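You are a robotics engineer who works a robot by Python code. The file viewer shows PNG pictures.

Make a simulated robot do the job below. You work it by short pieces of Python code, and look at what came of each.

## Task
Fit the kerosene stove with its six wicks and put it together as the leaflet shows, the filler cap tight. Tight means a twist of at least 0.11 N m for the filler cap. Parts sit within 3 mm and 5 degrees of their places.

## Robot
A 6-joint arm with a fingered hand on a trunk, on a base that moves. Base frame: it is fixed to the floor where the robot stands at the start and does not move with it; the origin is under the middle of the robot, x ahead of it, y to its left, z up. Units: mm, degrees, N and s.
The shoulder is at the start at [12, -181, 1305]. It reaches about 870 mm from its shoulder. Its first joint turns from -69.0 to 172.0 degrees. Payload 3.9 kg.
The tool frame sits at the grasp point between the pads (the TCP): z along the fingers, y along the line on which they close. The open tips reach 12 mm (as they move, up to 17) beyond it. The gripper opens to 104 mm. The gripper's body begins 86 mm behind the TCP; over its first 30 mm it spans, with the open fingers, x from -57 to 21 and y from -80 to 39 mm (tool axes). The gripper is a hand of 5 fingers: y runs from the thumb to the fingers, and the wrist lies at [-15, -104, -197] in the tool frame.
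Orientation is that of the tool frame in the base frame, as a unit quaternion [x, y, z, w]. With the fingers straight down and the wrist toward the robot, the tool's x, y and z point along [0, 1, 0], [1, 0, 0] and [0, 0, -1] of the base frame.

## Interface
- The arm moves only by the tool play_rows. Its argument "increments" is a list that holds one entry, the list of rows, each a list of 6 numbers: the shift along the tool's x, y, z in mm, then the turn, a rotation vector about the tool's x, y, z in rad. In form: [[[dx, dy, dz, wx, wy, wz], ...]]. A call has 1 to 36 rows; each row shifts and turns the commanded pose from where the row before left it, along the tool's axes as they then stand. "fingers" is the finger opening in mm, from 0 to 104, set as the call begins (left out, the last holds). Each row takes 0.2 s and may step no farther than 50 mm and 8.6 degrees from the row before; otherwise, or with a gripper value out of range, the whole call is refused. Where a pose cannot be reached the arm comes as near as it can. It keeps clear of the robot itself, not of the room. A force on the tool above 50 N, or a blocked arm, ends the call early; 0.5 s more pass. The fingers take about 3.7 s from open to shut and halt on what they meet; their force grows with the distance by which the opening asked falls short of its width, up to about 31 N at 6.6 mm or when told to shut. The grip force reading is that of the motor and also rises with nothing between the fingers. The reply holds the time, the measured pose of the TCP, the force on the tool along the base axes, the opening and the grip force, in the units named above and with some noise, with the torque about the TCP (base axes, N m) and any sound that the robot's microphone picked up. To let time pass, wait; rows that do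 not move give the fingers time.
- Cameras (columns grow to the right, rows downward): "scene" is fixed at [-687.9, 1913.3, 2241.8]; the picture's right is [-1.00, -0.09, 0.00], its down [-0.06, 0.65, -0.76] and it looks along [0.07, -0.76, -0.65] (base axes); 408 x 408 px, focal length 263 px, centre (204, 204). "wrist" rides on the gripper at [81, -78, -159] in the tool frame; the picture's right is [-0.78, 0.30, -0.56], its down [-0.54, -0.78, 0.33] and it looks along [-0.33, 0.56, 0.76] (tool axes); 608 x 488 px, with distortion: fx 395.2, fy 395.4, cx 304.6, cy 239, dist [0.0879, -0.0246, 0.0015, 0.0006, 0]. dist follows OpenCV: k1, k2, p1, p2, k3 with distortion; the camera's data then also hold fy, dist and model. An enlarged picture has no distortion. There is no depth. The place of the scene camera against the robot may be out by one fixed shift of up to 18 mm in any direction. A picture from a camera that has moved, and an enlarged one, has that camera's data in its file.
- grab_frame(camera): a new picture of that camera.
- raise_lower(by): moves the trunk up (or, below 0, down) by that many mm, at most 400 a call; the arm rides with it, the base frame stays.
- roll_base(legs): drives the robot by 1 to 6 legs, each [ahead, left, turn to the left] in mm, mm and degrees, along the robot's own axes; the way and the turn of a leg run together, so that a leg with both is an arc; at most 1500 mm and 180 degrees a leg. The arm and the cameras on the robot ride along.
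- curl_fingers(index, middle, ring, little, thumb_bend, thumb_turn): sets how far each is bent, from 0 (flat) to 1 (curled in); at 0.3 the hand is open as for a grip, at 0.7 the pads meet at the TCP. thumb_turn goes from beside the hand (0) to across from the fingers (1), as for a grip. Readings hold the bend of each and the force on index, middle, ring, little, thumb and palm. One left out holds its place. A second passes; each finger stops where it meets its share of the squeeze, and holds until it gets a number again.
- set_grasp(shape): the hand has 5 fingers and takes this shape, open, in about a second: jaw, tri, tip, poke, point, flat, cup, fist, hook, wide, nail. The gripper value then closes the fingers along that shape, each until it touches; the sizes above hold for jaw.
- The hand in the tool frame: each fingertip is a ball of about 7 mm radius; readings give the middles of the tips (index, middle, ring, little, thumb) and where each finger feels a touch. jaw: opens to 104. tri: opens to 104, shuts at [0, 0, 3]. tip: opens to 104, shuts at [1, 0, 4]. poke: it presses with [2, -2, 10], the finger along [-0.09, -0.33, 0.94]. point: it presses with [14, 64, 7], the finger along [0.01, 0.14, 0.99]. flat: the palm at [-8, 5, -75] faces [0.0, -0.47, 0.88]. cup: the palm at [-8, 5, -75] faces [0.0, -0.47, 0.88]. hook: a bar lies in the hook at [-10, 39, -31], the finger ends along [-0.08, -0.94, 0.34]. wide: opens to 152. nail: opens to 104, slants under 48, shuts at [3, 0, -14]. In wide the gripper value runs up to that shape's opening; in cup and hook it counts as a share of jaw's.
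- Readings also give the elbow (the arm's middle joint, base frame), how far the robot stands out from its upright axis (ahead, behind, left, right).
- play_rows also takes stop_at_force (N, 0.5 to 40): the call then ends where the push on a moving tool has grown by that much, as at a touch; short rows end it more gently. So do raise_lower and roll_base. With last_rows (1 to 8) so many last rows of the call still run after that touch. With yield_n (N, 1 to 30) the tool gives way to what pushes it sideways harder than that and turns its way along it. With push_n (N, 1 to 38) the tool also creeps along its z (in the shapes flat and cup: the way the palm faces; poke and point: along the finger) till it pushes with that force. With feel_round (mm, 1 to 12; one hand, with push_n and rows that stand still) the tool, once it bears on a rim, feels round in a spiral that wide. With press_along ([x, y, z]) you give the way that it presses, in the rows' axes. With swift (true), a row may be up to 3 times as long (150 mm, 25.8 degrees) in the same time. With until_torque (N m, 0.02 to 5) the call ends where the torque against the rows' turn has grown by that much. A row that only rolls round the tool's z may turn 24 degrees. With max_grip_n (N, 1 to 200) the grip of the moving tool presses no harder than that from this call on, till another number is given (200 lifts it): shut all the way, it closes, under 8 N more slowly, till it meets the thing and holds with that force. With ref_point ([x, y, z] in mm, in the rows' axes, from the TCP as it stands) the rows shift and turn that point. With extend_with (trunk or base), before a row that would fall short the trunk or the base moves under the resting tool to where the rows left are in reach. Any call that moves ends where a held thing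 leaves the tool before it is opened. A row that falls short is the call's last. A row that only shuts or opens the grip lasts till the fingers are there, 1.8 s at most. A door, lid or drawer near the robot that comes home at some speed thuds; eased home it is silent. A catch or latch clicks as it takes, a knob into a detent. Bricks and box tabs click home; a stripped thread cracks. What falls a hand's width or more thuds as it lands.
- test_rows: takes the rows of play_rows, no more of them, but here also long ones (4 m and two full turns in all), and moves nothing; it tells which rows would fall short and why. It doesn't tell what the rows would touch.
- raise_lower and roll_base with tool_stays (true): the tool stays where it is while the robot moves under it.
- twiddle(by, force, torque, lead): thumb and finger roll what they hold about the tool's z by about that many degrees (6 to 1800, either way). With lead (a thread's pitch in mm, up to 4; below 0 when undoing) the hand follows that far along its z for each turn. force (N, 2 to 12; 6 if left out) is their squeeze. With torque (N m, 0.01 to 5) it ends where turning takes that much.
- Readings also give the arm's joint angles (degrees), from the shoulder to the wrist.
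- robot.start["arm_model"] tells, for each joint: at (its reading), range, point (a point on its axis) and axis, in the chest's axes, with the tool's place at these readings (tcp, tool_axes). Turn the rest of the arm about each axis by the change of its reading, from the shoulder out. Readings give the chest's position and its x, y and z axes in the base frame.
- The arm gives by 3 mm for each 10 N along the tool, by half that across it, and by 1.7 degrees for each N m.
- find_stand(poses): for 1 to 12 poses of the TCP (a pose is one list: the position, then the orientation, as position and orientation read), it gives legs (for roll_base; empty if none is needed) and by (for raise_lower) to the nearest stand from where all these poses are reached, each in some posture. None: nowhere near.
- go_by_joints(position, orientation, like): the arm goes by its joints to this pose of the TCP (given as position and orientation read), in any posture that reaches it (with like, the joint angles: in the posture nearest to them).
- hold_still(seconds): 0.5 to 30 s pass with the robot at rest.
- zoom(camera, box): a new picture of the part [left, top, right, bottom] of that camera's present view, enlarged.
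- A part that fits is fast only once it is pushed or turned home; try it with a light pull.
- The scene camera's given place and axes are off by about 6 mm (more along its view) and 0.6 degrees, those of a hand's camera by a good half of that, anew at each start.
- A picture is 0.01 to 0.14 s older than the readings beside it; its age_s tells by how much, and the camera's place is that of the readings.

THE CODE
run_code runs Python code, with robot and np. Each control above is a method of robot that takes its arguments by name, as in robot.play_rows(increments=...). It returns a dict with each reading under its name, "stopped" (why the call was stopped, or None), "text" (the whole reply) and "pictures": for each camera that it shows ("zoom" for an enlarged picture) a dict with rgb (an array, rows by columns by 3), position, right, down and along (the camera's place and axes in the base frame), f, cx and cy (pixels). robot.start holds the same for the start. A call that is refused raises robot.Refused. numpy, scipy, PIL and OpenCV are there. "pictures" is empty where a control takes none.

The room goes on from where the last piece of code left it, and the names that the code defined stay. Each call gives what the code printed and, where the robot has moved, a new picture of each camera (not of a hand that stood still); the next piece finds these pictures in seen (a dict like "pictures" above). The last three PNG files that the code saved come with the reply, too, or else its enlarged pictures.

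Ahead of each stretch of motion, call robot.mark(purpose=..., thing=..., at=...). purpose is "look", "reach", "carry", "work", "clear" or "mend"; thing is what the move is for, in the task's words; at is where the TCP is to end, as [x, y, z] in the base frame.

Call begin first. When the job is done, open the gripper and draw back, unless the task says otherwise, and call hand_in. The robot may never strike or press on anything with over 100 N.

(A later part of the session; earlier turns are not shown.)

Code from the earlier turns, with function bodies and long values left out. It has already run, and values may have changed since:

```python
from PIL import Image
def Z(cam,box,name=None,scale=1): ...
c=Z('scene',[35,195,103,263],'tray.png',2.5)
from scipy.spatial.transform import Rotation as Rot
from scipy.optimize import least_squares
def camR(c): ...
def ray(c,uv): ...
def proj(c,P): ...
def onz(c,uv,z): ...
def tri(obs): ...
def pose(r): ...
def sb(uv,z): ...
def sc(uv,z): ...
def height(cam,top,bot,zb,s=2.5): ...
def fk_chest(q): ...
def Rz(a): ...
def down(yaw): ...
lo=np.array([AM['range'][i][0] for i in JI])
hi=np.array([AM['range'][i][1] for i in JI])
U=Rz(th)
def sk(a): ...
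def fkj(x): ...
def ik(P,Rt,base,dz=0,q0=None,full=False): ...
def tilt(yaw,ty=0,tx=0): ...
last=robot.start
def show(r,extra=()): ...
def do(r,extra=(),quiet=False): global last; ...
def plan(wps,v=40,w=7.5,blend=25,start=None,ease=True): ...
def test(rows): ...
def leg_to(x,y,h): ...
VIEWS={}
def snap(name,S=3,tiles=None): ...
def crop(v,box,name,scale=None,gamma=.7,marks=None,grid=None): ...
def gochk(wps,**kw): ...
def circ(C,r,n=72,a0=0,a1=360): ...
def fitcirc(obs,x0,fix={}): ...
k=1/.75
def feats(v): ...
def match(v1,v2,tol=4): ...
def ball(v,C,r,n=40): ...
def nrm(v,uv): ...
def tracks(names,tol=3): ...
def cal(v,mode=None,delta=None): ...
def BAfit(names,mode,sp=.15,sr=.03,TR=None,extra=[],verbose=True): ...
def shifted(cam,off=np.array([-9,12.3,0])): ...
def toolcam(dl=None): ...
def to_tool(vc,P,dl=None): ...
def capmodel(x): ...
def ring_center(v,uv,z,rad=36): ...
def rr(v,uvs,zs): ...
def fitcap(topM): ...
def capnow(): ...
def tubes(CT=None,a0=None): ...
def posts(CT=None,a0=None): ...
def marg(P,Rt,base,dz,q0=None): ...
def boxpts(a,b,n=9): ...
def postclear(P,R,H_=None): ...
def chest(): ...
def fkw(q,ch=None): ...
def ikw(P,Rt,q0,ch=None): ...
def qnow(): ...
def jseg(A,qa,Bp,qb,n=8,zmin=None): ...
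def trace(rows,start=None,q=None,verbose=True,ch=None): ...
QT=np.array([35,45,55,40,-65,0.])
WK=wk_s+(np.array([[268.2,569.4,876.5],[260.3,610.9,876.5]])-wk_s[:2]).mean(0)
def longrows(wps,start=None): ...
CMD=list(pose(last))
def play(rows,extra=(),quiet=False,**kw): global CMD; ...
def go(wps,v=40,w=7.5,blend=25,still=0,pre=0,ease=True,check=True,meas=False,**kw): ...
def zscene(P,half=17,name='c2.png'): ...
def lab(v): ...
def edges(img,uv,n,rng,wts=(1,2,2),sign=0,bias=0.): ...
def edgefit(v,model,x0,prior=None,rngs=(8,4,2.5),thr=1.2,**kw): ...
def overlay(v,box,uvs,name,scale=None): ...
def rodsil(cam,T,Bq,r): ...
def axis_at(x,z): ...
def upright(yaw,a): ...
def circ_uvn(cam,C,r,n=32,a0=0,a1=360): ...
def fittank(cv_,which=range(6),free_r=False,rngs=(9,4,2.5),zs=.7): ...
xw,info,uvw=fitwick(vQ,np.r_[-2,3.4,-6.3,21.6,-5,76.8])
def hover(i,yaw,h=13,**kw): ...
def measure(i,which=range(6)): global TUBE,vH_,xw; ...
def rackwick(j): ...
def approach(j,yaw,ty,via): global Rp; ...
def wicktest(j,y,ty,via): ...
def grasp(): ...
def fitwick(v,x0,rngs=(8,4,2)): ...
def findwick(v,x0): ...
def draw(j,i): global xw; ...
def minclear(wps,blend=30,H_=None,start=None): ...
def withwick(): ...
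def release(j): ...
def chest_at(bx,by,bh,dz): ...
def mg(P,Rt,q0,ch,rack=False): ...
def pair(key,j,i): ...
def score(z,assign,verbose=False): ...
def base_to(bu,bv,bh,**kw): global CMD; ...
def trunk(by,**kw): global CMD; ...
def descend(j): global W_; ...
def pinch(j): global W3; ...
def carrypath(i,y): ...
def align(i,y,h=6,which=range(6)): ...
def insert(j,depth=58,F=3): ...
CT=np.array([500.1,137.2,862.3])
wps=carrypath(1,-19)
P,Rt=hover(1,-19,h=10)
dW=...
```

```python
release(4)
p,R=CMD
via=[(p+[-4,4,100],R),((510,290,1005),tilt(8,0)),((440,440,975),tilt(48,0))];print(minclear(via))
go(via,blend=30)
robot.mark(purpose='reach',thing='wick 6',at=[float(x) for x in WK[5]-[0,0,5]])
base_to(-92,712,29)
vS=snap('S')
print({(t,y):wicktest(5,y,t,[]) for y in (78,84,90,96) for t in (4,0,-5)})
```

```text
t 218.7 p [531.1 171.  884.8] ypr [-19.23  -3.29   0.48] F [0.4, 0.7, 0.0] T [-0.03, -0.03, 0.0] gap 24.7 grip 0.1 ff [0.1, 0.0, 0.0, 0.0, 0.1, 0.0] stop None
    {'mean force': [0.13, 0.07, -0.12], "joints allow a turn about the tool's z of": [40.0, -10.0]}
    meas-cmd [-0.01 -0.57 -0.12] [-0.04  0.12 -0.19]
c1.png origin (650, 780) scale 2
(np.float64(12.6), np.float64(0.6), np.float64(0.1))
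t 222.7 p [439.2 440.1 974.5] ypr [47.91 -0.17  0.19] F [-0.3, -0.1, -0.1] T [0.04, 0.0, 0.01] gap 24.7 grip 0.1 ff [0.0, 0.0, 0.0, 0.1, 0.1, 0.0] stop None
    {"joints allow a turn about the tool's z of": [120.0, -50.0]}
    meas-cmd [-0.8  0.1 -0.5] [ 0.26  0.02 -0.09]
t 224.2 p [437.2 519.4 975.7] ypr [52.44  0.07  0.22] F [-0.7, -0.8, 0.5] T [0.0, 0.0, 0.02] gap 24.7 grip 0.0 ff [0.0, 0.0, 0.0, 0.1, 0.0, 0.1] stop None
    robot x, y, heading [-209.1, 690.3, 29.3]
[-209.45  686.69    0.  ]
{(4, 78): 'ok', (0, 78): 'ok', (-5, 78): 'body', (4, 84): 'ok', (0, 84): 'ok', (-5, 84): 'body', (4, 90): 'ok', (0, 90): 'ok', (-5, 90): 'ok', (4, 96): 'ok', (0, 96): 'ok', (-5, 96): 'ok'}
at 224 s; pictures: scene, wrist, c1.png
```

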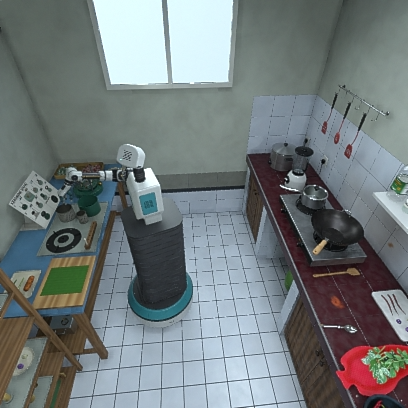

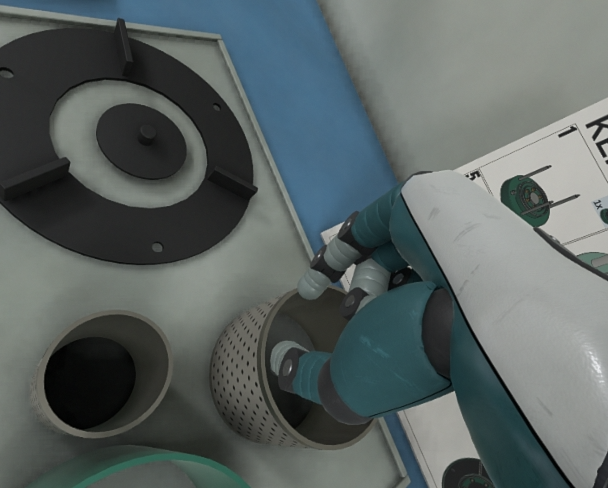

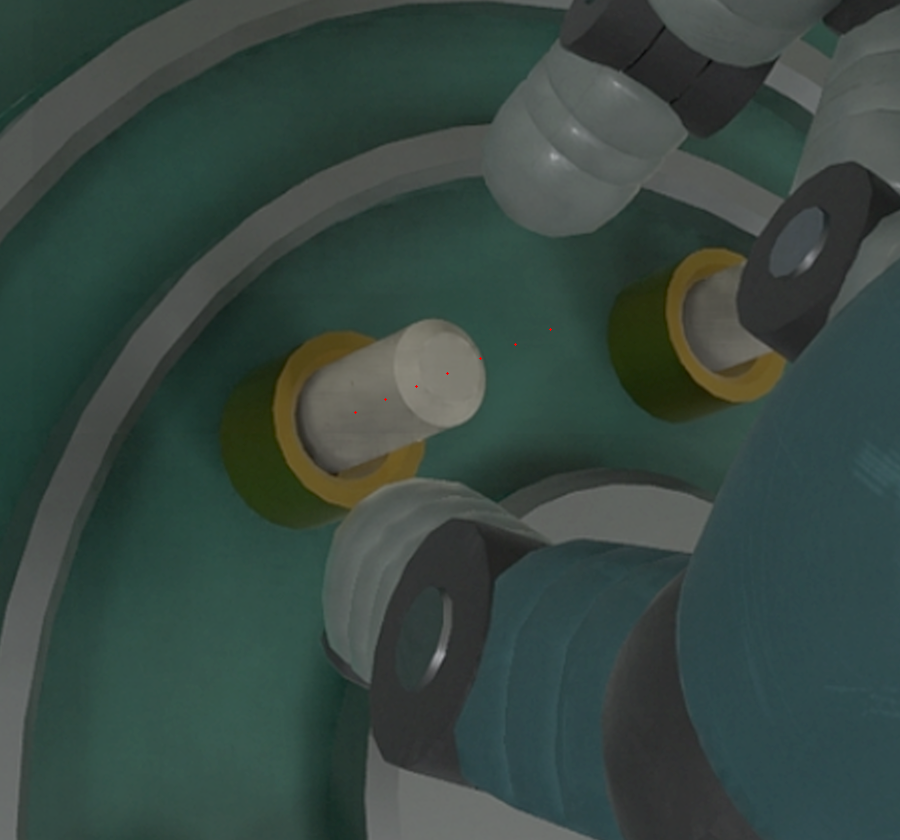

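```python
WK[5,:2]+=[0,-1.5]
wps=approach(5,88,-1,[((320,700,945),tilt(80,-1))]);wps[-2]=(wps[-2][0]-[0,0,10],wps[-2][1])
go(wps,blend=25)
W_=rackwick(5)
e=descend(5)
if abs(e[0])<1.4 and abs(e[1])<3 and abs(e[2])<3.2: pinch(5)
```

```text
t 226.9 p [230.3 776.6 894.4] ypr [87.94  0.09 -1.38] F [-0.2, 0.9, -0.2] T [0.03, 0.05, -0.01] gap 24.7 grip 0.1 ff [0.0, 0.0, 0.0, 0.0, 0.1, 0.0] stop None
    {"joints allow a turn about the tool's z of": [10.0, -20.0]}
    meas-cmd [ 1.74  0.66 -0.7 ] [-0.1  -0.37 -0.06]
rack wick [227.48 776.38 226.9  775.81 875.91] 66 74 0.12
c1.png (550, 760) 2
t 228.1 p [228.6 776.9 872.3] ypr [87.94  0.09 -1.38] F [-0.2, -0.2, 0.2] T [0.03, -0.01, 0.02] gap 24.7 grip 0.1 ff [0.0, 0.1, 0.1, 0.0, 0.0, 0.0] stop None
    {"joints allow a turn about the tool's z of": [10.0, -30.0]}
    meas-cmd [0.97 0.52 0.09] [-0.1  -0.37 -0.06]
rack wick [228.75 775.45 228.02 774.73 876.31] 70 74 0.2
c1.png (550, 760) 2
left over (tool) [-0.33 -1.44 -0.3 ]
t 229.7 p [228.6 776.9 872.6] ypr [87.94  0.09 -1.38] F [-0.6, 0.3, -0.1] T [0.01, 0.0, -0.01] gap 3.9 grip 5.4 ff [5.1, 0.0, 0.0, 0.1, 5.0, 0.0] stop None
    fingertips [[0.9, 10.1, 4.6], [-8.9, -3.6, -51.6], [-25.0, -6.6, -59.7], [-35.7, -8.5, -64.4], [0.1, -9.0, 2.9]]
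    {'mean force': [0.11, 0.19, 0.11], 'touch': [[1.4, 4.9, 3.4], None, None, None, [-0.3, -2.5, 3.2]], "joints allow a turn about the tool's z of": [10.0, -30.0]}
    meas-cmd [0.68 0.37 0.36] [-0.07 -0.26 -0.04]
rack wick [226.14 776.56 228.15 775.65 874.19] 45 68 0.26
c1.png (550, 760) 2
wick in tool [ 2.59 -0.42  5.85]
at 230 s; pictures: scene, wrist, c1.png
```

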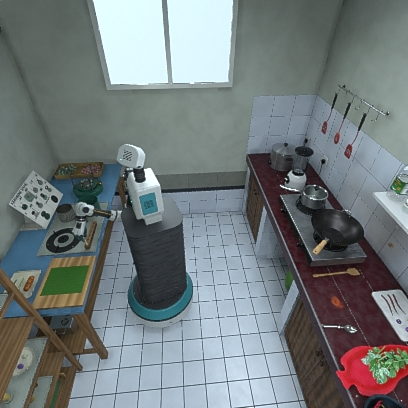

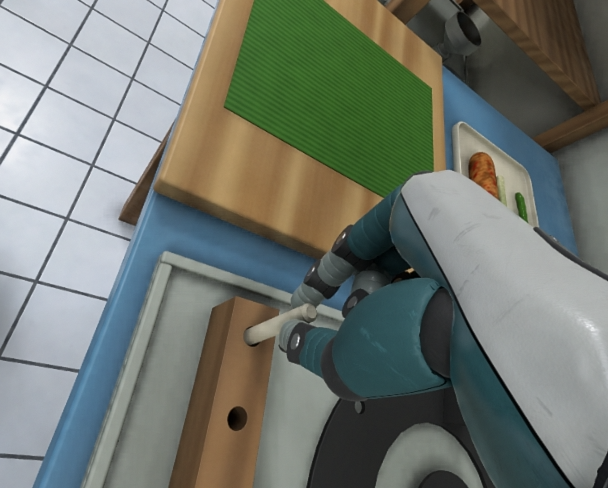

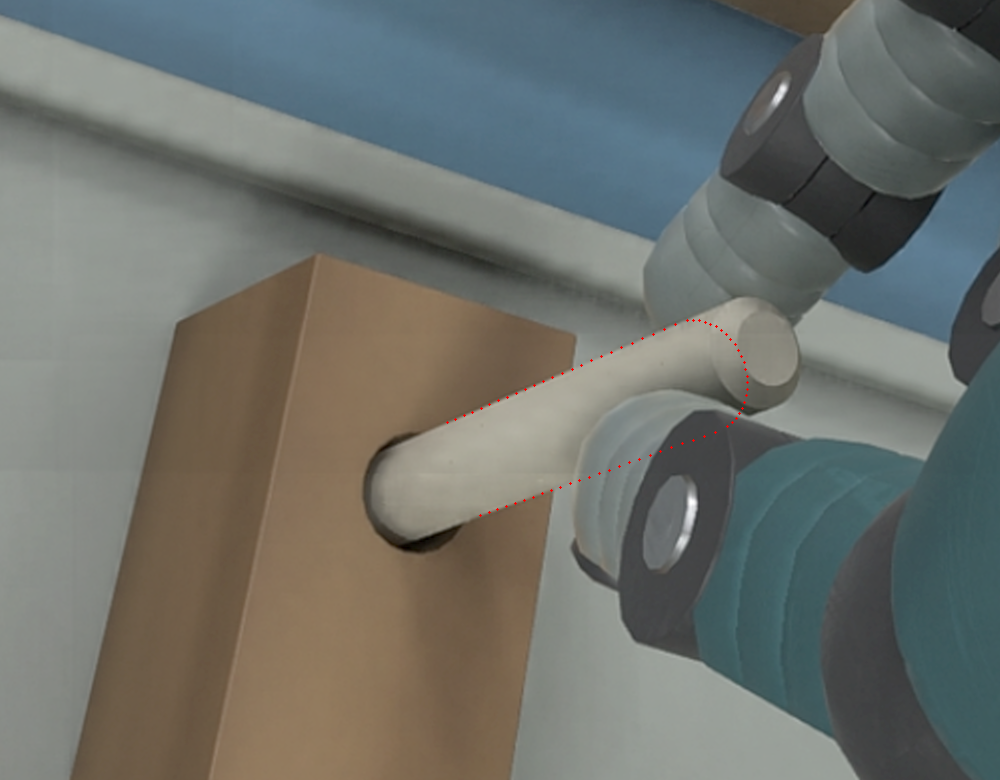

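```python
W3=onz(cal(VIEWS['tmp']),np.array([768,348])/2+[550,760],877.6)
draw(5,2)
crop(vS,(0,0,900,850),'c2.png',1.3,gamma=.55)
crop(vS,(0,800,1250,1464),'c3.png',1.1,gamma=.6);
```

```text
t 231.4 p [229.2 777.  917.6] ypr [87.82  0.1  -0.92] F [0.5, 0.3, 0.1] T [0.0, 0.0, 0.02] gap 2.6 grip 4.9 ff [5.1, 0.1, 0.0, 0.1, 5.1, 0.0] stop None
    {'touch': [[0.7, 5.3, 4.1], None, None, None, [0.0, -2.5, 3.3]], "joints allow a turn about the tool's z of": [20.0, -10.0]}
    meas-cmd [0.6 0.1 1. ] [-0.06  0.2  -0.16]
[ 0.8   1.2  -5.77  1.98 -3.98 80.75  4.53] 110 115 pinch [0.92 0.66 3.3 ]
c1.png (520, 780) 2
c2.png origin (0, 0) scale 1.3
c3.png origin (0, 800) scale 1.1
at 231 s; pictures: scene, wrist, c1.png, c2.png, c3.png
```

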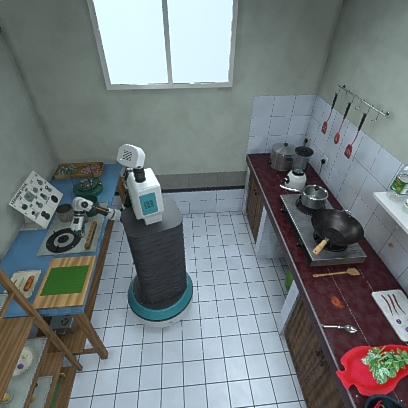

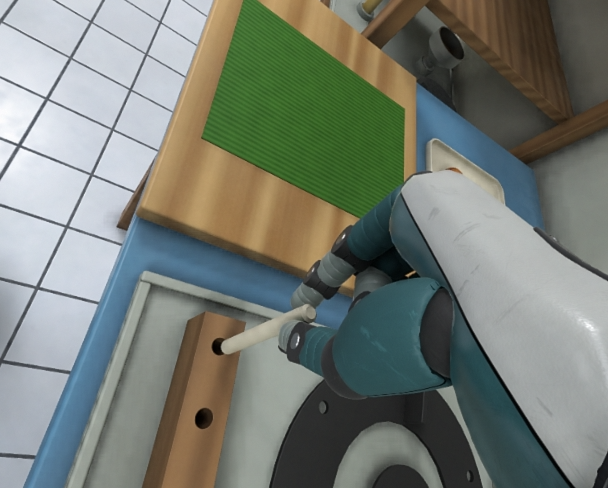

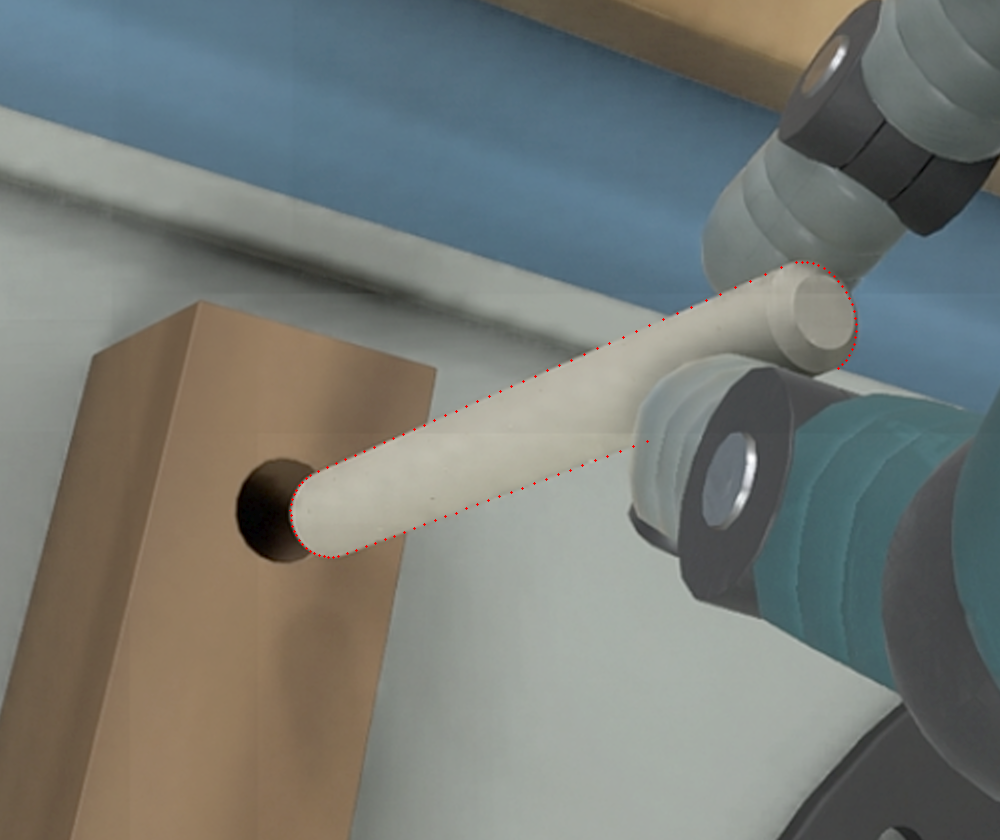

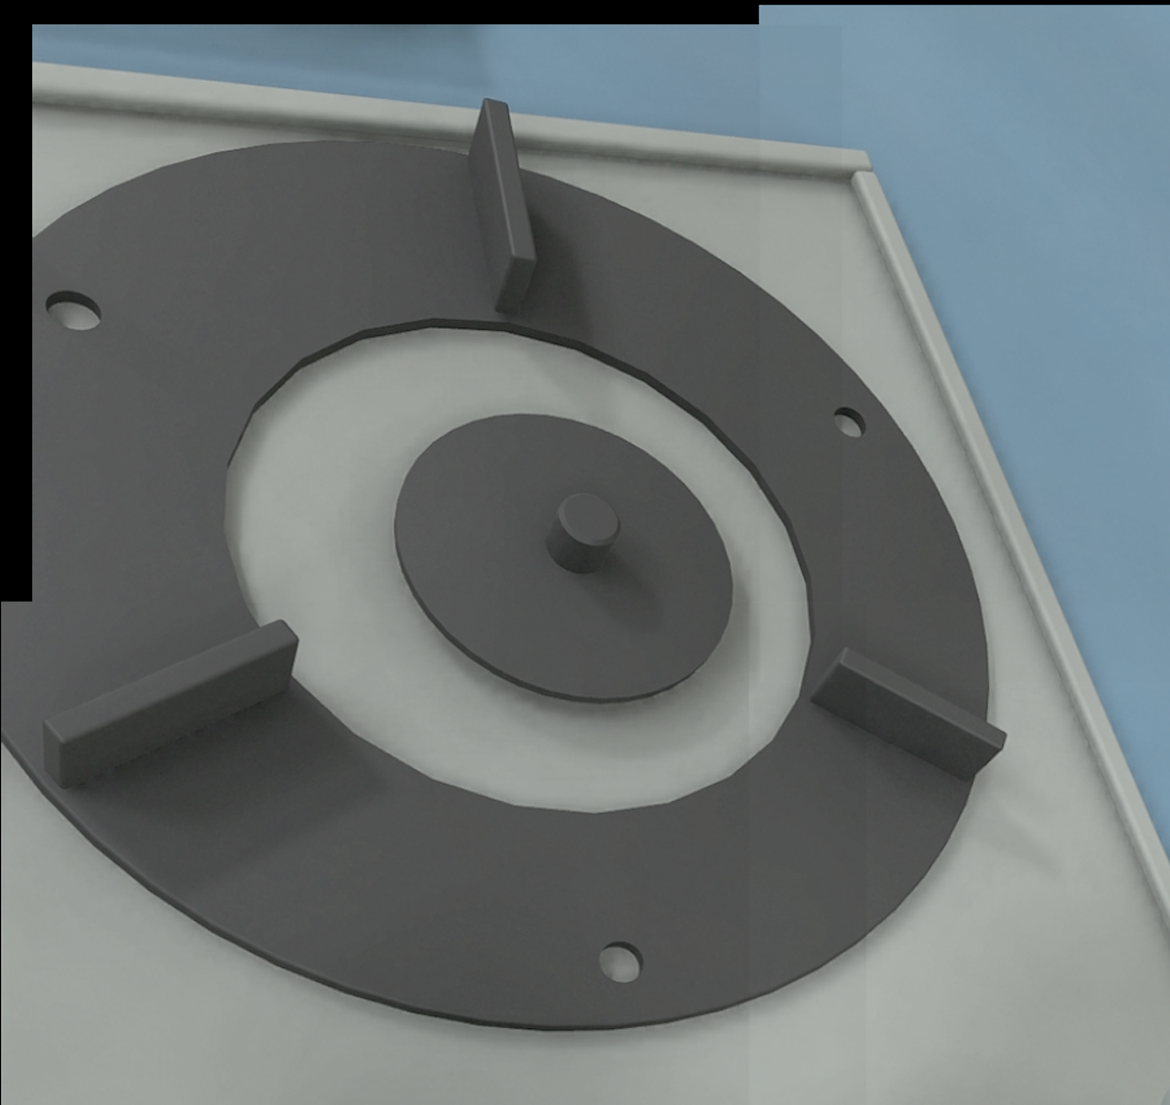

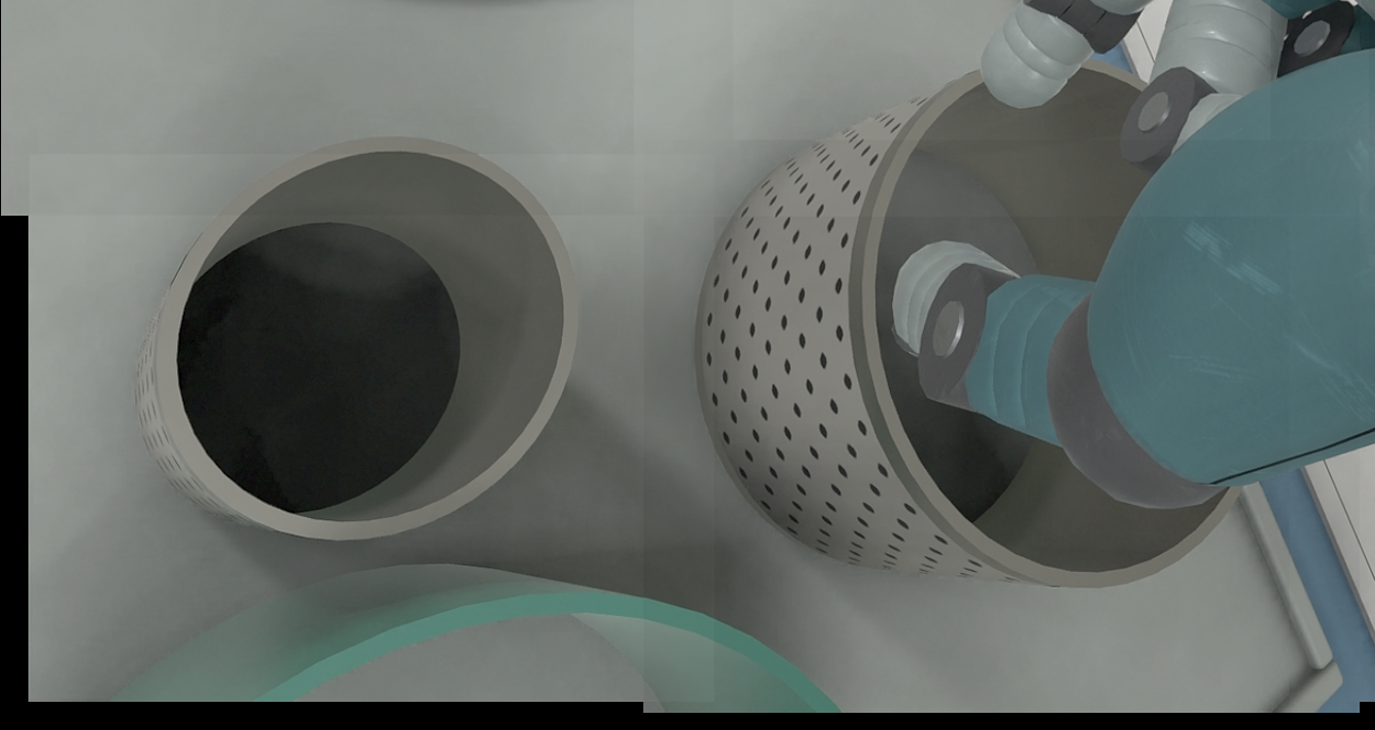

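```python
def calm(v):
    a,b_=cal(v,'tcp'),cal(v,'cam');o=dict(a);Rm=Rot.from_matrix([camR(a),camR(b_)]).mean().as_matrix()
    o.update(position=(a['position']+b_['position'])/2,right=Rm[:,0],down=Rm[:,1],along=Rm[:,2]);o['lab']=lab(v);return o
CV={k_:calm(VIEWS[k_]) for k_ in 'BCDGNRS'}
def mfit(views,x0,rngs=(8,4,2),thr=1.5,fixz=False):
    x=np.array(x0,float)
    for rng in rngs:
        D=[]
        for v in views:
            uv,n=circ_uvn(v,x[:3],x[3],120);q,m=edges(lab(v),uv,n,rng);ok=(m>thr)&(uv>30).all(1)&(uv<[1790,1430]).all(1);D.append((v,q,n,ok))
        def res(y): return np.concatenate([((proj(v,circ(y[:3],y[3],120))-q)*n).sum(1)[ok] for v,q,n,ok in D]+[[(y[2]-x0[2])*100*fixz]])
        s_=least_squares(res,x,loss='cauchy',f_scale=1.5);x=s_.x
    return x,round(float(np.median(np.abs(s_.fun))),2)
S_=CV['S'];f3=lambda a:np.array(a)/1.1+[0,800];f2=lambda a:np.array(a)/1.3
print('inner bottom in',fitcirc([(S_,f3([(330,223),(460,345),(420,457),(300,512),(430,270),(240,243)]))],(376,519,788,31),{2:788}))
print('inner top out',fitcirc([(S_,f3([(395,137),(578,315),(335,540),(157,360),(500,478),(520,190),(230,205)])),(CV['B'],k*np.array([(165,262),(282,350),(195,422),(85,328)]))],(376,519,876,34)))
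print('inner top in',fitcirc([(S_,f3([(395,152),(563,315),(335,521),(178,360),(490,465)])),(CV['B'],k*np.array([(165,267),(277,350),(195,413),(93,328)]))],(376,519,876,34)))
print('outer bottom',fitcirc([(S_,f3([(696,340),(740,205),(760,515),(712,440)])),(CV['C'],k*np.array([(156,425),(340,592),(205,540),(440,560)]))],(520,495,788,60),{2:788}))
print('outer top',fitcirc([(CV['B'],k*np.array([(430,118),(353,190),(587,262),(510,328),(390,272),(540,170)])),(CV['C'],k*np.array([(340,140),(190,270),(590,365),(450,494),(260,418),(520,220)])),(S_,f3([(862,290),(1090,587),(1200,543)]))],(530,480,880,60)))
print('case top',fitcirc([(CV['B'],k*np.array([(400,370),(218,520),(609,575),(440,742),(280,678),(550,437)])),(CV['C'],k*np.array([(2,464),(200,563),(330,810),(262,1045)]))],(380,390,895,75)))
print('case bottom',fitcirc([(CV['B'],k*np.array([(182,620),(360,782),(230,730),(280,763)]))],(366,402,788,77),{2:788}),fitcirc([(CV['B'],k*np.array([(345,476),(509,630),(450,516),(250,507),(485,708)]))],(366,402,788,77),{2:788}))
print('holes',[onz(S_,f2(u),791).round(1) for u in [(73,310),(849,422),(621,961)]])
print('ring outer',fitcirc([(S_,f2([(350,142),(750,273),(988,680),(560,1026),(150,885),(100,198)]))],(445,715,791,125),{2:791}),fitcirc([(S_,f2([(440,318),(226,480),(595,813),(812,620),(350,731),(740,447)]))],(445,715,791,65),{2:791}))
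for t,bt in [((296,641),(290,686)),((62,742),(66,787)),((840,667),(811,697)),((1000,749),(967,780)),((514,260),(496,307))]: print('fin',height(S_,f2(t),f2(bt),791,1))
crop(CV['R'],(200,140,540,440),'c1.png',3,gamma=.5);crop(S_,(260,280,600,560),'c2.png',3,gamma=.5);
```

```text
inner bottom in (array([372.07, 521.59, 788.  ,  31.47]), 0.6004930770888729)
inner top out (array([372.72, 521.69, 871.47,  34.1 ]), 0.6442280264457261)
inner top in (array([372.61, 521.86, 873.19,  31.34]), 0.46246197186064936)
outer bottom (array([518.73, 492.21, 788.  ,  58.94]), 0.5037528736439345)
outer top (array([520.  , 493.05, 882.38,  59.81]), 0.6219669874804539)
case top (array([368.05, 399.09, 893.34,  77.9 ]), 0.5127542206532221)
case bottom (array([371.15, 398.79, 788.  ,  80.08]), 0.25646408699931217) (array([368.32, 398.68, 788.  ,  74.57]), 0.48478912767957255)
holes [array([339.5, 776.3, 791. ]), array([521.6, 779.1, 791. ]), array([433.3, 619.9, 791. ])]
ring outer (array([431.66, 724.65, 791.  , 119.81]), 0.8996036097068335) (array([431.42, 724.97, 791.  ,  67.99]), 0.40439342141088086)
fin (array([372.89, 687.  , 791.  ]), array([372.18, 687.18, 810.78]))
fin (array([332.32, 662.87, 791.  ]), array([331.82, 662.89, 811.45]))
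fin (array([492.8 , 689.73, 791.  ]), array([493.51, 689.07, 809.19]))
fin (array([533.78, 666.2 , 791.  ]), array([533.78, 666.19, 810.94]))
fin (array([428.34, 797.31, 791.  ]), array([428.92, 797.1 , 809.34]))
c1.png origin (200, 140) scale 3
c2.png origin (260, 280) scale 3
at 231 s; pictures: c1.png, c2.png
```

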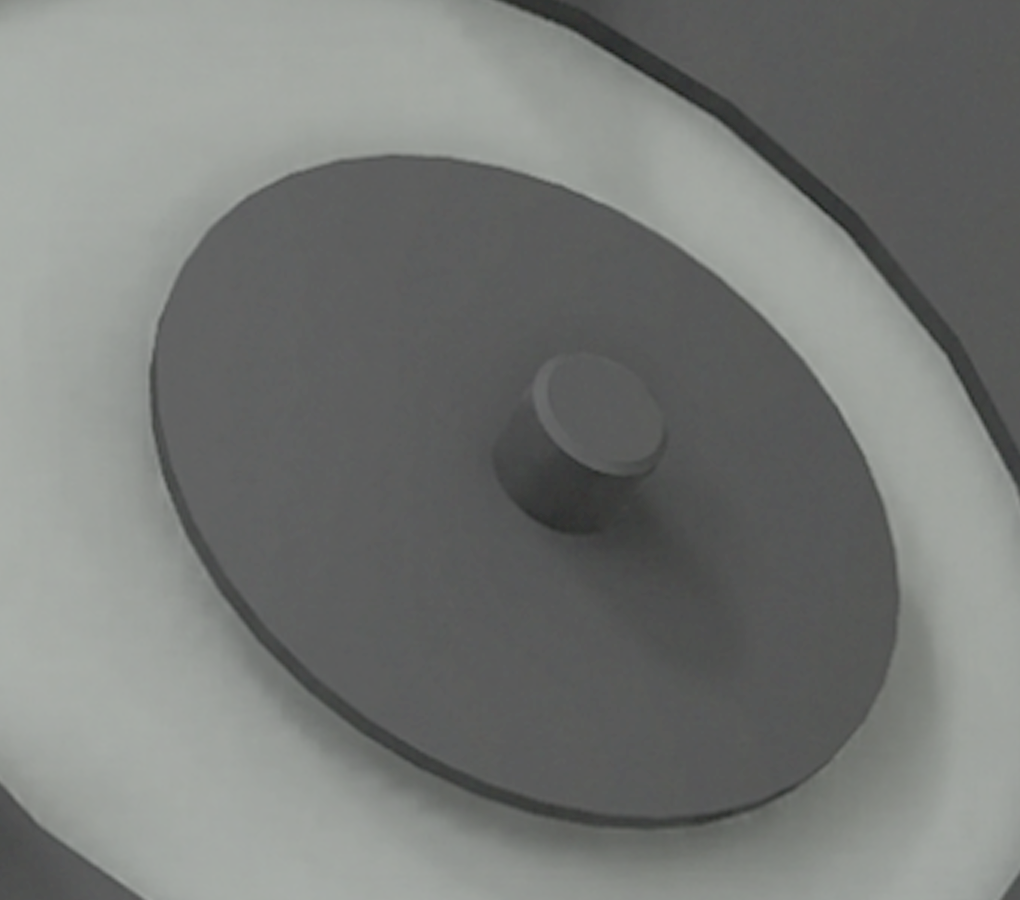

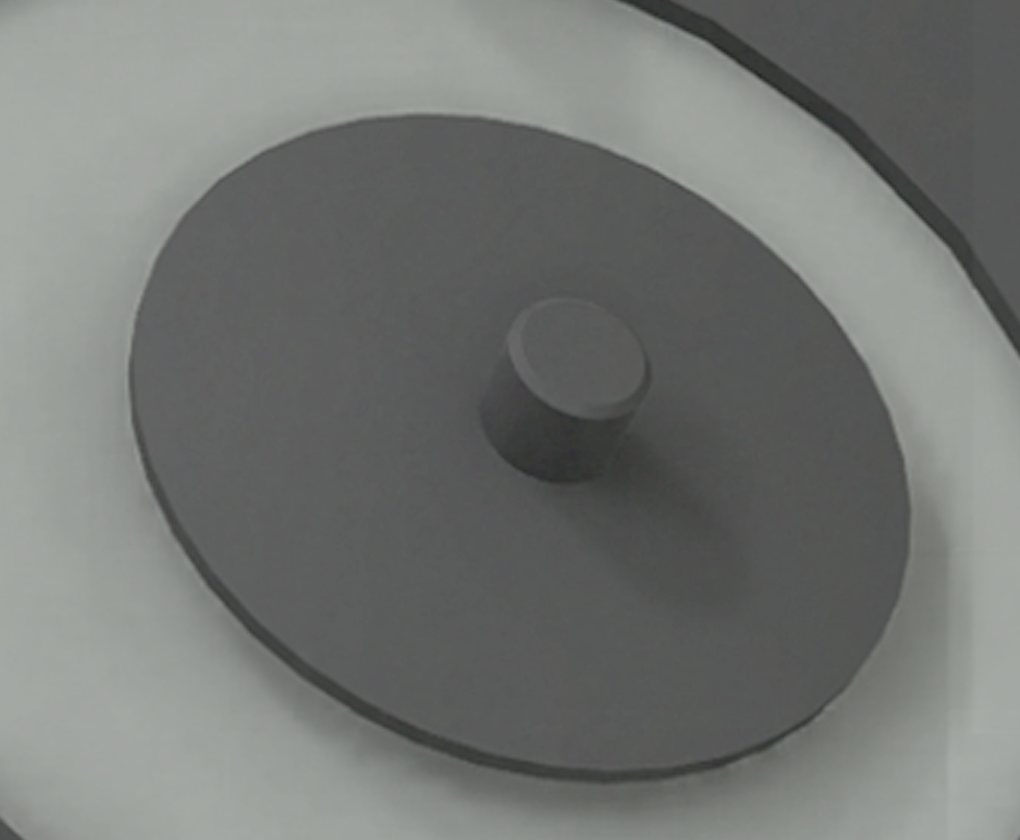

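```python
print(tri([(CV['R'],np.array([604,408])/3+[200,140]),(S_,np.array([581,351])/3+[260,280]),(shifted(c,np.array([-9.7,13.8,0])),(414/2.5,637/2.5))]))
def mg2(P,Rt,q0,ch,rack=False):
    q,e,sv=ikw(P,Rt,q0,ch)
    if e>1:return -3-e/4
    m=min((q-lo).min(),(hi-q).min(),q[2]-25,(sv-.35)*50)
    el=fkj(q)[3][2]
    if rack: m=min(m,max(q[1]+5,(el[0]-215)/3))
    return m
for z in ([-60,560,15,-40],[-60,600,18,-40],[-50,620,18,-40],[-50,580,22,-40]):
    B=U@np.array([z[0],z[1],0]);ch=chest_at(B[0],B[1],z[2],z[3]);print(z)
    for nm,P in [('tube2',(485,180,885)),('tank',(500,137,930)),('tankhi',(500,137,1100)),('ringnear',(427,110,1000)),('ringfar',(560,87,1000))]:
        print('  ',nm,' '.join(f"{y}:{mg2(P,down(y),QT,ch):.0f}" for y in range(-70,66,15)))
    for nm,P in [('disc',(440,720,815)),('fin',(500,687,803)),('inner',(372,522,865)),('outer',(520,493,870)),('case',(368,399,885)),('casehi',(400,380,1080))]:
        print('  ',nm,' '.join(f"{y}:{mg2(P,down(y),[20,10,100,10,-70,0],ch,True):.0f}" for y in range(-15,106,15)))
```

```text
(array([437.72, 724.95, 811.59]), [0.36, 1.53, 1.82])
[-60, 560, 15, -40]
   tube2 -70:26 -55:31 -40:36 -25:42 -10:47 5:50 20:45 35:36 50:25 65:2
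   tank -70:25 -55:30 -40:35 -25:40 -10:45 5:41 20:35 35:25 50:7 65:-8
   tankhi -70:8 -55:11 -40:14 -25:18 -10:22 5:25 20:24 35:19 50:13 65:-4
   ringnear -70:8 -55:15 -40:19 -25:2 -10:-6 5:-8 20:-3 35:7 50:16 65:17
   ringfar -70:-0 -55:16 -40:24 -25:28 -10:25 5:13 20:-4 35:-10 50:-14 65:-19
   disc -15:-23 0:-20 15:-16 30:-9 45:1 60:4 75:7 90:-4 105:-10
   fin -15:-15 0:-5 15:4 30:6 45:4 60:-5 75:-9 90:-13 105:-18
   inner -15:-3 0:-15 15:-11 30:-5 45:-0 60:4 75:8 90:9 105:5
   outer -15:16 0:16 15:16 30:18 45:22 60:28 75:20 90:-5 105:-11
   case -15:2 0:8 15:15 30:22 45:28 60:28 75:22 90:14 105:4
   casehi -15:-5 0:-6 15:1 30:6 45:9 60:9 75:4 90:-7 105:-19
[-60, 600, 18, -40]
   tube2 -70:28 -55:33 -40:40 -25:46 -10:46 5:39 20:33 35:25 50:10 65:-7
   tank -70:28 -55:33 -40:39 -25:40 -10:35 5:29 20:23 35:11 50:-7 65:-14
   tankhi -70:11 -55:14 -40:18 -25:23 -10:21 5:19 20:18 35:13 50:-8 65:-11
   ringnear -70:12 -55:10 -40:-6 -25:-13 -10:-19 5:-17 20:-9 35:-6 50:8 65:5
   ringfar -70:-4 -55:6 -40:16 -25:16 -10:8 5:-4 20:-11 35:-20 50:-28 65:-34
   disc -15:-7 0:-3 15:2 30:4 45:7 60:11 75:13 90:14 105:-6
   fin -15:4 0:7 15:9 30:12 45:15 60:10 75:-6 90:-10 105:-15
   inner -15:-8 0:-4 15:1 30:7 45:13 60:17 75:20 90:14 105:7
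   outer -15:14 0:11 15:12 30:16 45:19 60:22 75:22 90:-5 105:-10
   case -15:17 0:24 15:26 30:27 45:30 60:35 75:31 90:20 105:9
   casehi -15:-7 0:2 15:13 30:17 45:20 60:22 75:14 90:3 105:-14
[-50, 620, 18, -40]
   tube2 -70:29 -55:34 -40:41 -25:47 -10:41 5:35 20:29 35:21 50:4 65:-9
   tank -70:29 -55:34 -40:40 -25:36 -10:31 5:26 20:19 35:4 50:-9 65:-16
   tankhi -70:12 -55:15 -40:20 -25:21 -10:17 5:15 20:14 35:9 50:-4 65:-13
   ringnear -70:15 -55:-2 -40:-11 -25:-20 -10:-23 5:-19 20:-9 35:-7 50:6 65:-2
   ringfar -70:-5 -55:4 -40:13 -25:12 -10:1 5:-6 20:-13 35:-22 50:-31 65:-37
   disc -15:-5 0:1 15:1 30:2 45:6 60:12 75:15 90:17 105:-11
   fin -15:7 0:8 15:11 30:13 45:16 60:19 75:-7 90:-7 105:-13
   inner -15:-5 0:-1 15:5 30:12 45:17 60:22 75:22 90:15 105:7
   outer -15:10 0:11 15:15 30:19 45:21 60:23 75:26 90:-17 105:-9
   case -15:22 0:26 15:25 30:26 45:30 60:35 75:35 90:23 105:10
   casehi -15:-6 0:8 15:8 30:5 45:9 60:18 75:17 90:5 105:-12
[-50, 580, 22, -40]
   tube2 -70:22 -55:29 -40:38 -25:38 -10:32 5:26 20:25 35:24 50:20 65:8
   tank -70:22 -55:29 -40:32 -25:25 -10:18 5:14 20:16 35:16 50:8 65:-7
   tankhi -70:4 -55:9 -40:12 -25:-6 -10:-7 5:-7 20:-11 35:6 50:8 65:-7
   ringnear -70:-3 -55:-15 -40:-24 -25:-32 -10:-38 5:-38 20:-30 35:-13 50:-7 65:-0
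   ringfar -70:16 -55:26 -40:27 -25:24 -10:20 5:13 20:-5 35:-9 50:-16 65:-23
   disc -15:-4 0:1 15:1 30:2 45:6 60:11 75:15 90:17 105:4
   fin -15:7 0:9 15:10 30:13 45:16 60:19 75:10 90:-6 105:-11
   inner -15:-8 0:-4 15:2 30:8 45:15 60:20 75:23 90:17 105:9
   outer -15:8 0:11 15:15 30:19 45:22 60:24 75:25 90:19 105:-5
   case -15:19 0:22 15:21 30:22 45:25 60:29 75:34 90:30 105:16
   casehi -15:-12 0:4 15:-2 30:-4 45:-4 60:1 75:16 90:14 105:0
at 231 s; pictures: none, as the robot has not moved
```

```python
aw=xw[3:6]-xw[:3];p,R=CMD
go([(p+[55,-45,35],R),((360,640,990),upright(66,aw)),((465,545,1008),upright(40,aw))],blend=30)
base_to(-60,600,18)
v=snap('tmp',tiles=[(1,1),(1,2),(0,1),(0,2)]);xw,info,uv=findwick(v,xw);print(xw,info['inl'],info['n'])
P,Rt=hover(2,22,h=10);wps=[((495,235,1000),Rt),(P+[0,3,25],Rt),(P,Rt)]
mc=minclear(wps+[(P-[0,0,70],Rt)],H_=withwick());print(mc);assert mc[0]>8
go(wps,v=30,blend=25)
dW=measure(2,[1,2,3])
```

```text
t 235.1 p [ 465.8  546.4 1007.4] ypr [40.07 -3.36 -0.71] F [-0.9, 0.7, 0.2] T [-0.02, 0.04, 0.03] gap 2.3 grip 5.1 ff [5.1, 0.1, 0.0, 0.0, 4.9, 0.1] stop None
    {'touch': [[0.7, 5.6, 4.1], None, None, None, [-0.2, -3.1, 3.8]], "joints allow a turn about the tool's z of": [110.0, -70.0]}
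    meas-cmd [ 0.8  1.4 -0.6] [0.01 0.09 0.05]
t 237.1 p [ 476.3  304.7 1006.2] ypr [28.77 -3.52 -0.32] F [-0.5, -0.1, -0.4] T [0.01, 0.02, -0.01] gap 1.8 grip 5.0 ff [5.0, 0.1, 0.0, 0.1, 5.1, 0.1] stop None
    robot x, y, heading [-159.6, 578.2, 17.8]
    {'touch': [[1.0, 4.8, 5.3], None, None, None, [-0.1, -3.5, 4.2]]}
[-159.22  581.59    0.  ]
[ 0.56  1.65 -4.75  2.46 -2.97 81.74  4.53] 110 116
(np.float64(15.0), np.float64(0.81), np.float64(0.0))
t 238.8 p [483.1 180.4 954.9] ypr [22.05 -2.93 -1.48] F [-0.8, -0.5, 0.0] T [-0.02, 0.02, 0.0] gap 1.8 grip 5.2 ff [5.1, 0.0, 0.0, 0.1, 5.1, 0.0] stop None
    {'touch': [[-0.1, 5.1, 3.7], None, None, None, [0.3, -2.9, 3.5]], "joints allow a turn about the tool's z of": [150.0, -40.0]}
    meas-cmd [-0.43  1.41  0.79] [-0.25  0.03  0.01]
tank [499.19 137.5  862.54 -10.03   7.73  45.67] 66 67 0.05
wick [ 0.47  1.78 -4.77  2.55 -2.87 81.69  4.53] 112 115 0.11
tube-bottom [ -0.55  -0.89 -10.59] lean [ -0.1   -0.15 -57.31]
c1.png (462, 780) 2.128
at 239 s; pictures: scene, wrist, c1.png
```

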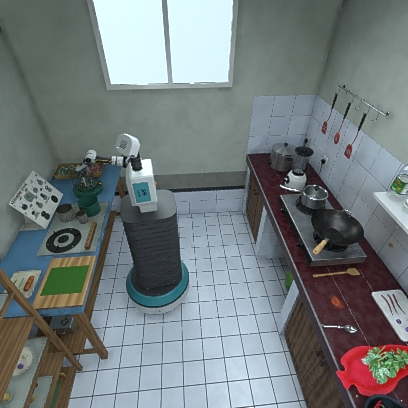

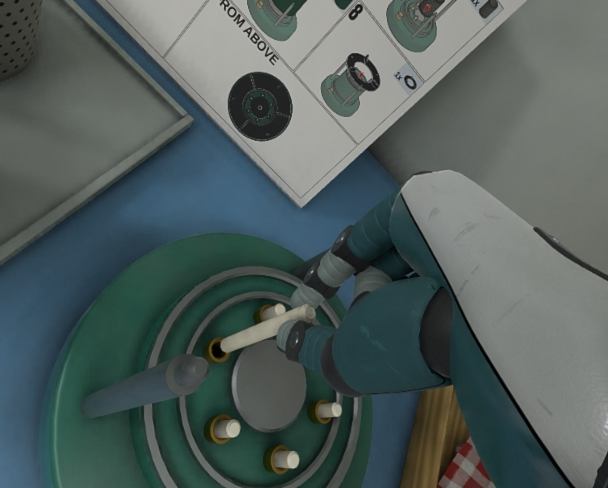

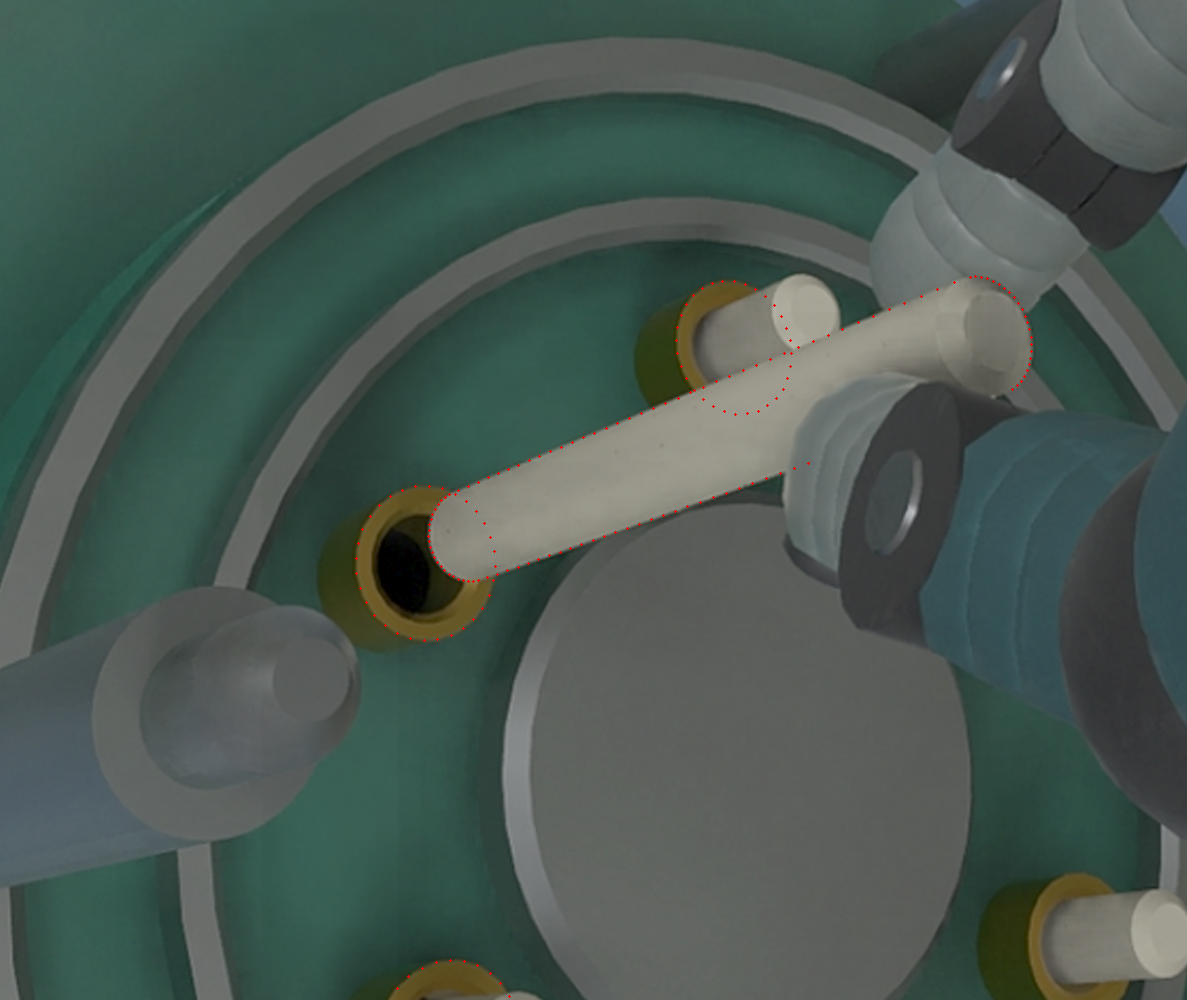

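```python
dep=insert(5,57);Image.open('c1.png').save('c0.png')
if dep>45 and last.get('touch'): release(5)
```

```text
post clearance 13.920146035812998
t 243.1 p [480.9 178.9 889.7] ypr [22.06 -3.25 -1.54] F [1.2, 0.0, 0.7] T [0.0, -0.01, 0.02] gap 3.2 grip 4.8 ff [5.9, 0.1, 0.0, 0.1, 4.5, 0.1] stop None
    {'touch': [[0.2, 5.6, 4.1], None, None, None, [-0.2, -2.9, 3.8]], "joints allow a turn about the tool's z of": [140.0, -40.0]}
    meas-cmd [-1.55 -0.46  2.4 ] [ 0.06 -0.32  0.  ]
depth 54.60404181586125
c1.png origin (500, 720) scale 1.8
t 244.5 p [481.8 179.8 889.8] ypr [22.05 -2.93 -1.48] F [-0.1, 0.2, -1.3] T [0.0, 0.01, 0.02] gap 24.1 grip 0.1 ff [0.0, 0.0, 0.0, 0.0, 0.0, 0.0] stop None
    {'mean force': [0.37, 0.05, 0.13], "joints allow a turn about the tool's z of": [140.0, -40.0]}
    meas-cmd [-0.19  0.58  1.78] [-0.02  0.1  -0.  ]
c1.png origin (650, 780) scale 2
at 244 s; pictures: scene, wrist, c0.png, c1.png
```

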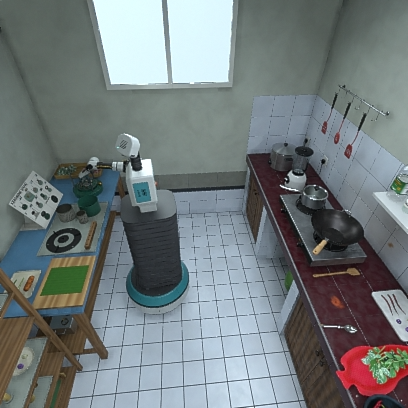

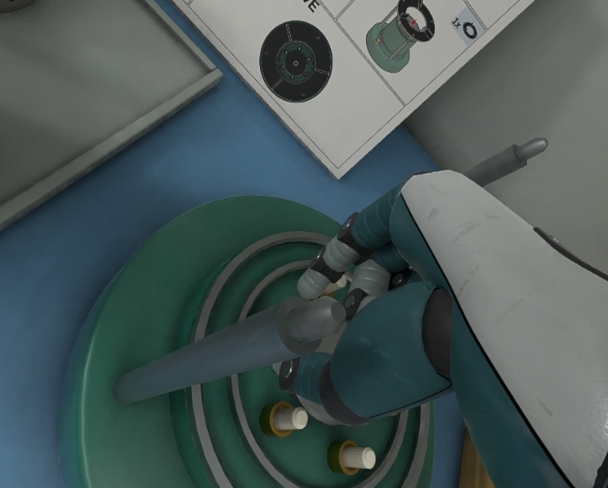

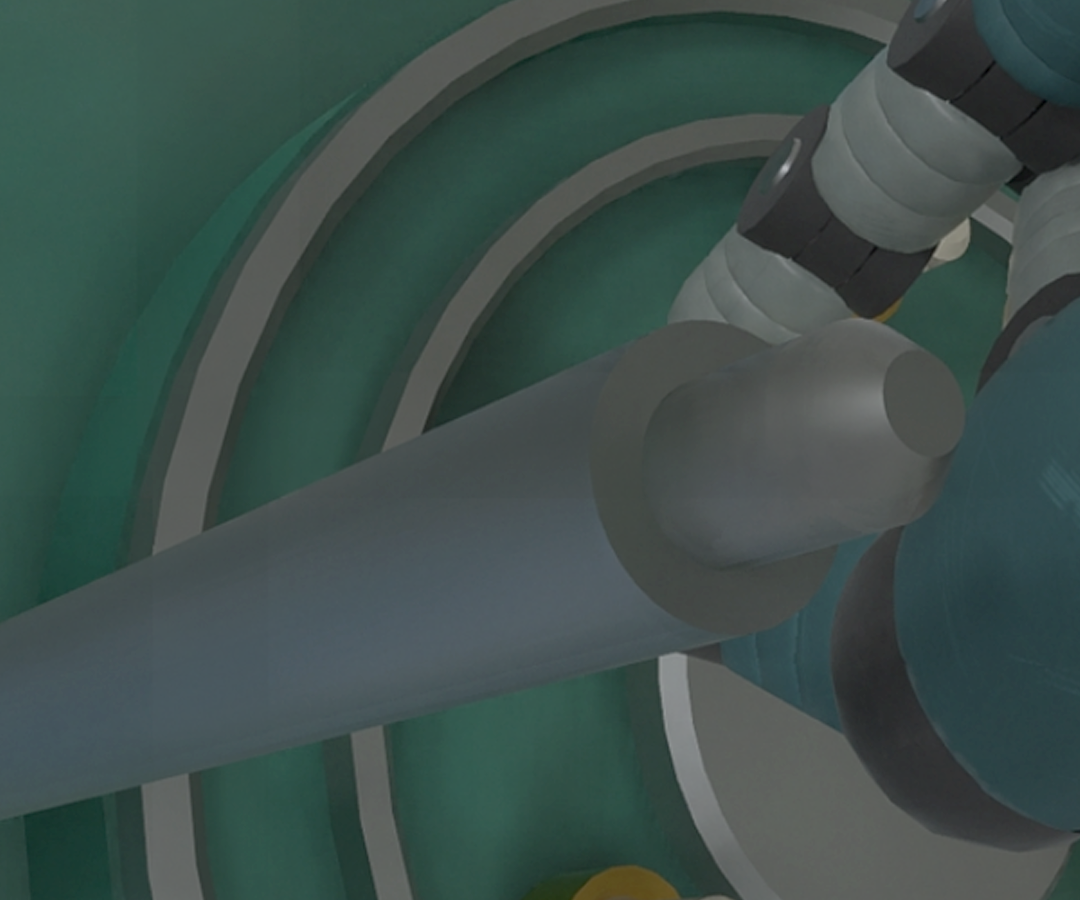

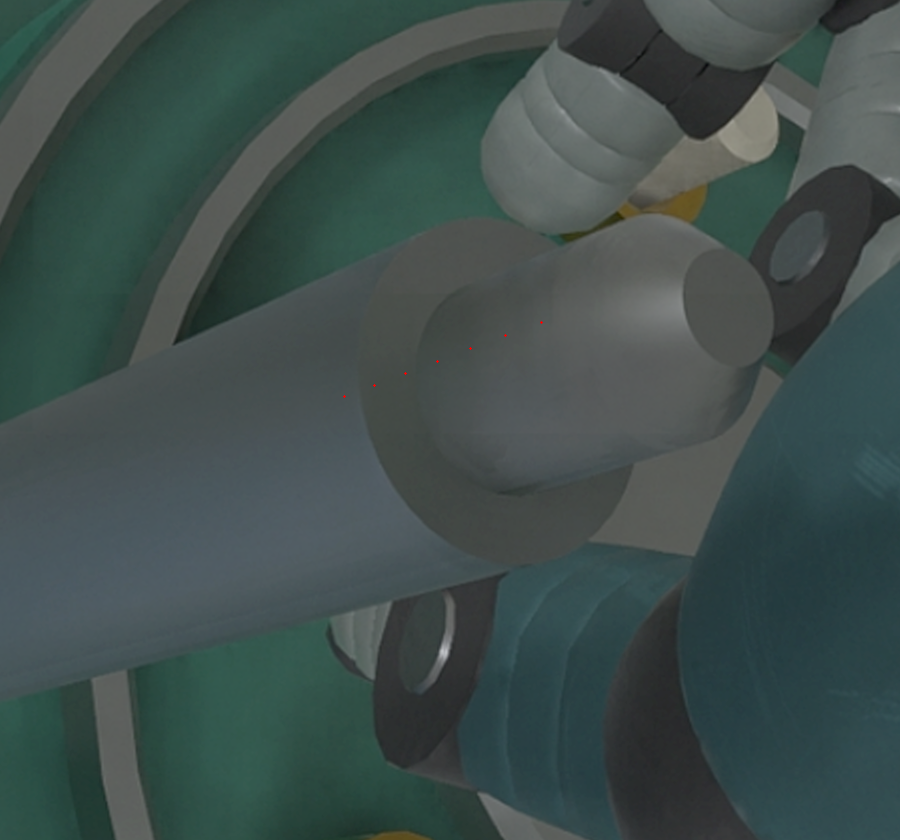

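```python
p,R=CMD
go([(p+[2,0,95],R),((490,215,1025),down(28))],blend=30)
vT=snap('T');cT=cal(vT);x,info,uv=fittank(cT);print(x,info)
crop(cT,(500,900,1200,1464),'c1.png',marks=np.vstack([circ(t_+[0,0,15.3],2.9,10) for t_ in tubes(x[:3],x[3])]))
zscene(CT,14)
INNER=np.array([372.5,521.7,872.]);robot.mark(purpose='reach',thing='inner sleeve',at=[372.5,521.7,860])
do(robot.set_grasp(shape='tri'),['fingertips']);
```

```text
t 246.2 p [ 489.9  215.8 1026.4] ypr [27.99  0.26 -0.02] F [0.1, -0.1, -0.3] T [0.0, -0.03, 0.03] gap 23.6 grip 0.1 ff [0.1, 0.0, 0.1, 0.1, 0.0, 0.1] stop None
    {"joints allow a turn about the tool's z of": [150.0, -40.0]}
    meas-cmd [-0.1  0.8  1.4] [-0.14  0.22 -0.01]
[499.98 138.01 862.88 -10.19   7.74  45.7 ] {'n': 139, 'inl': 131, 'med': 0.02, 'sd': array([0.16, 0.16, 0.44, 0.02, 0.02, 0.06])}
c1.png origin (500, 900) scale 1.571
t 247.1 p [ 489.9  215.7 1026.2] ypr [27.99  0.26 -0.02] F [-0.7, 0.5, -0.2] T [-0.05, -0.01, 0.02] gap 100.2 grip 0.1 ff [0.1, 0.0, 0.0, 0.0, 0.1, 0.1] stop None
    fingertips [[7.8, 57.4, 2.5], [-9.4, 53.9, 3.3], [-25.2, -7.3, -55.5], [-37.4, -7.9, -61.5], [-0.1, -57.8, 2.2]]
at 247 s; pictures: scene, wrist, c1.png, c2.png
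```

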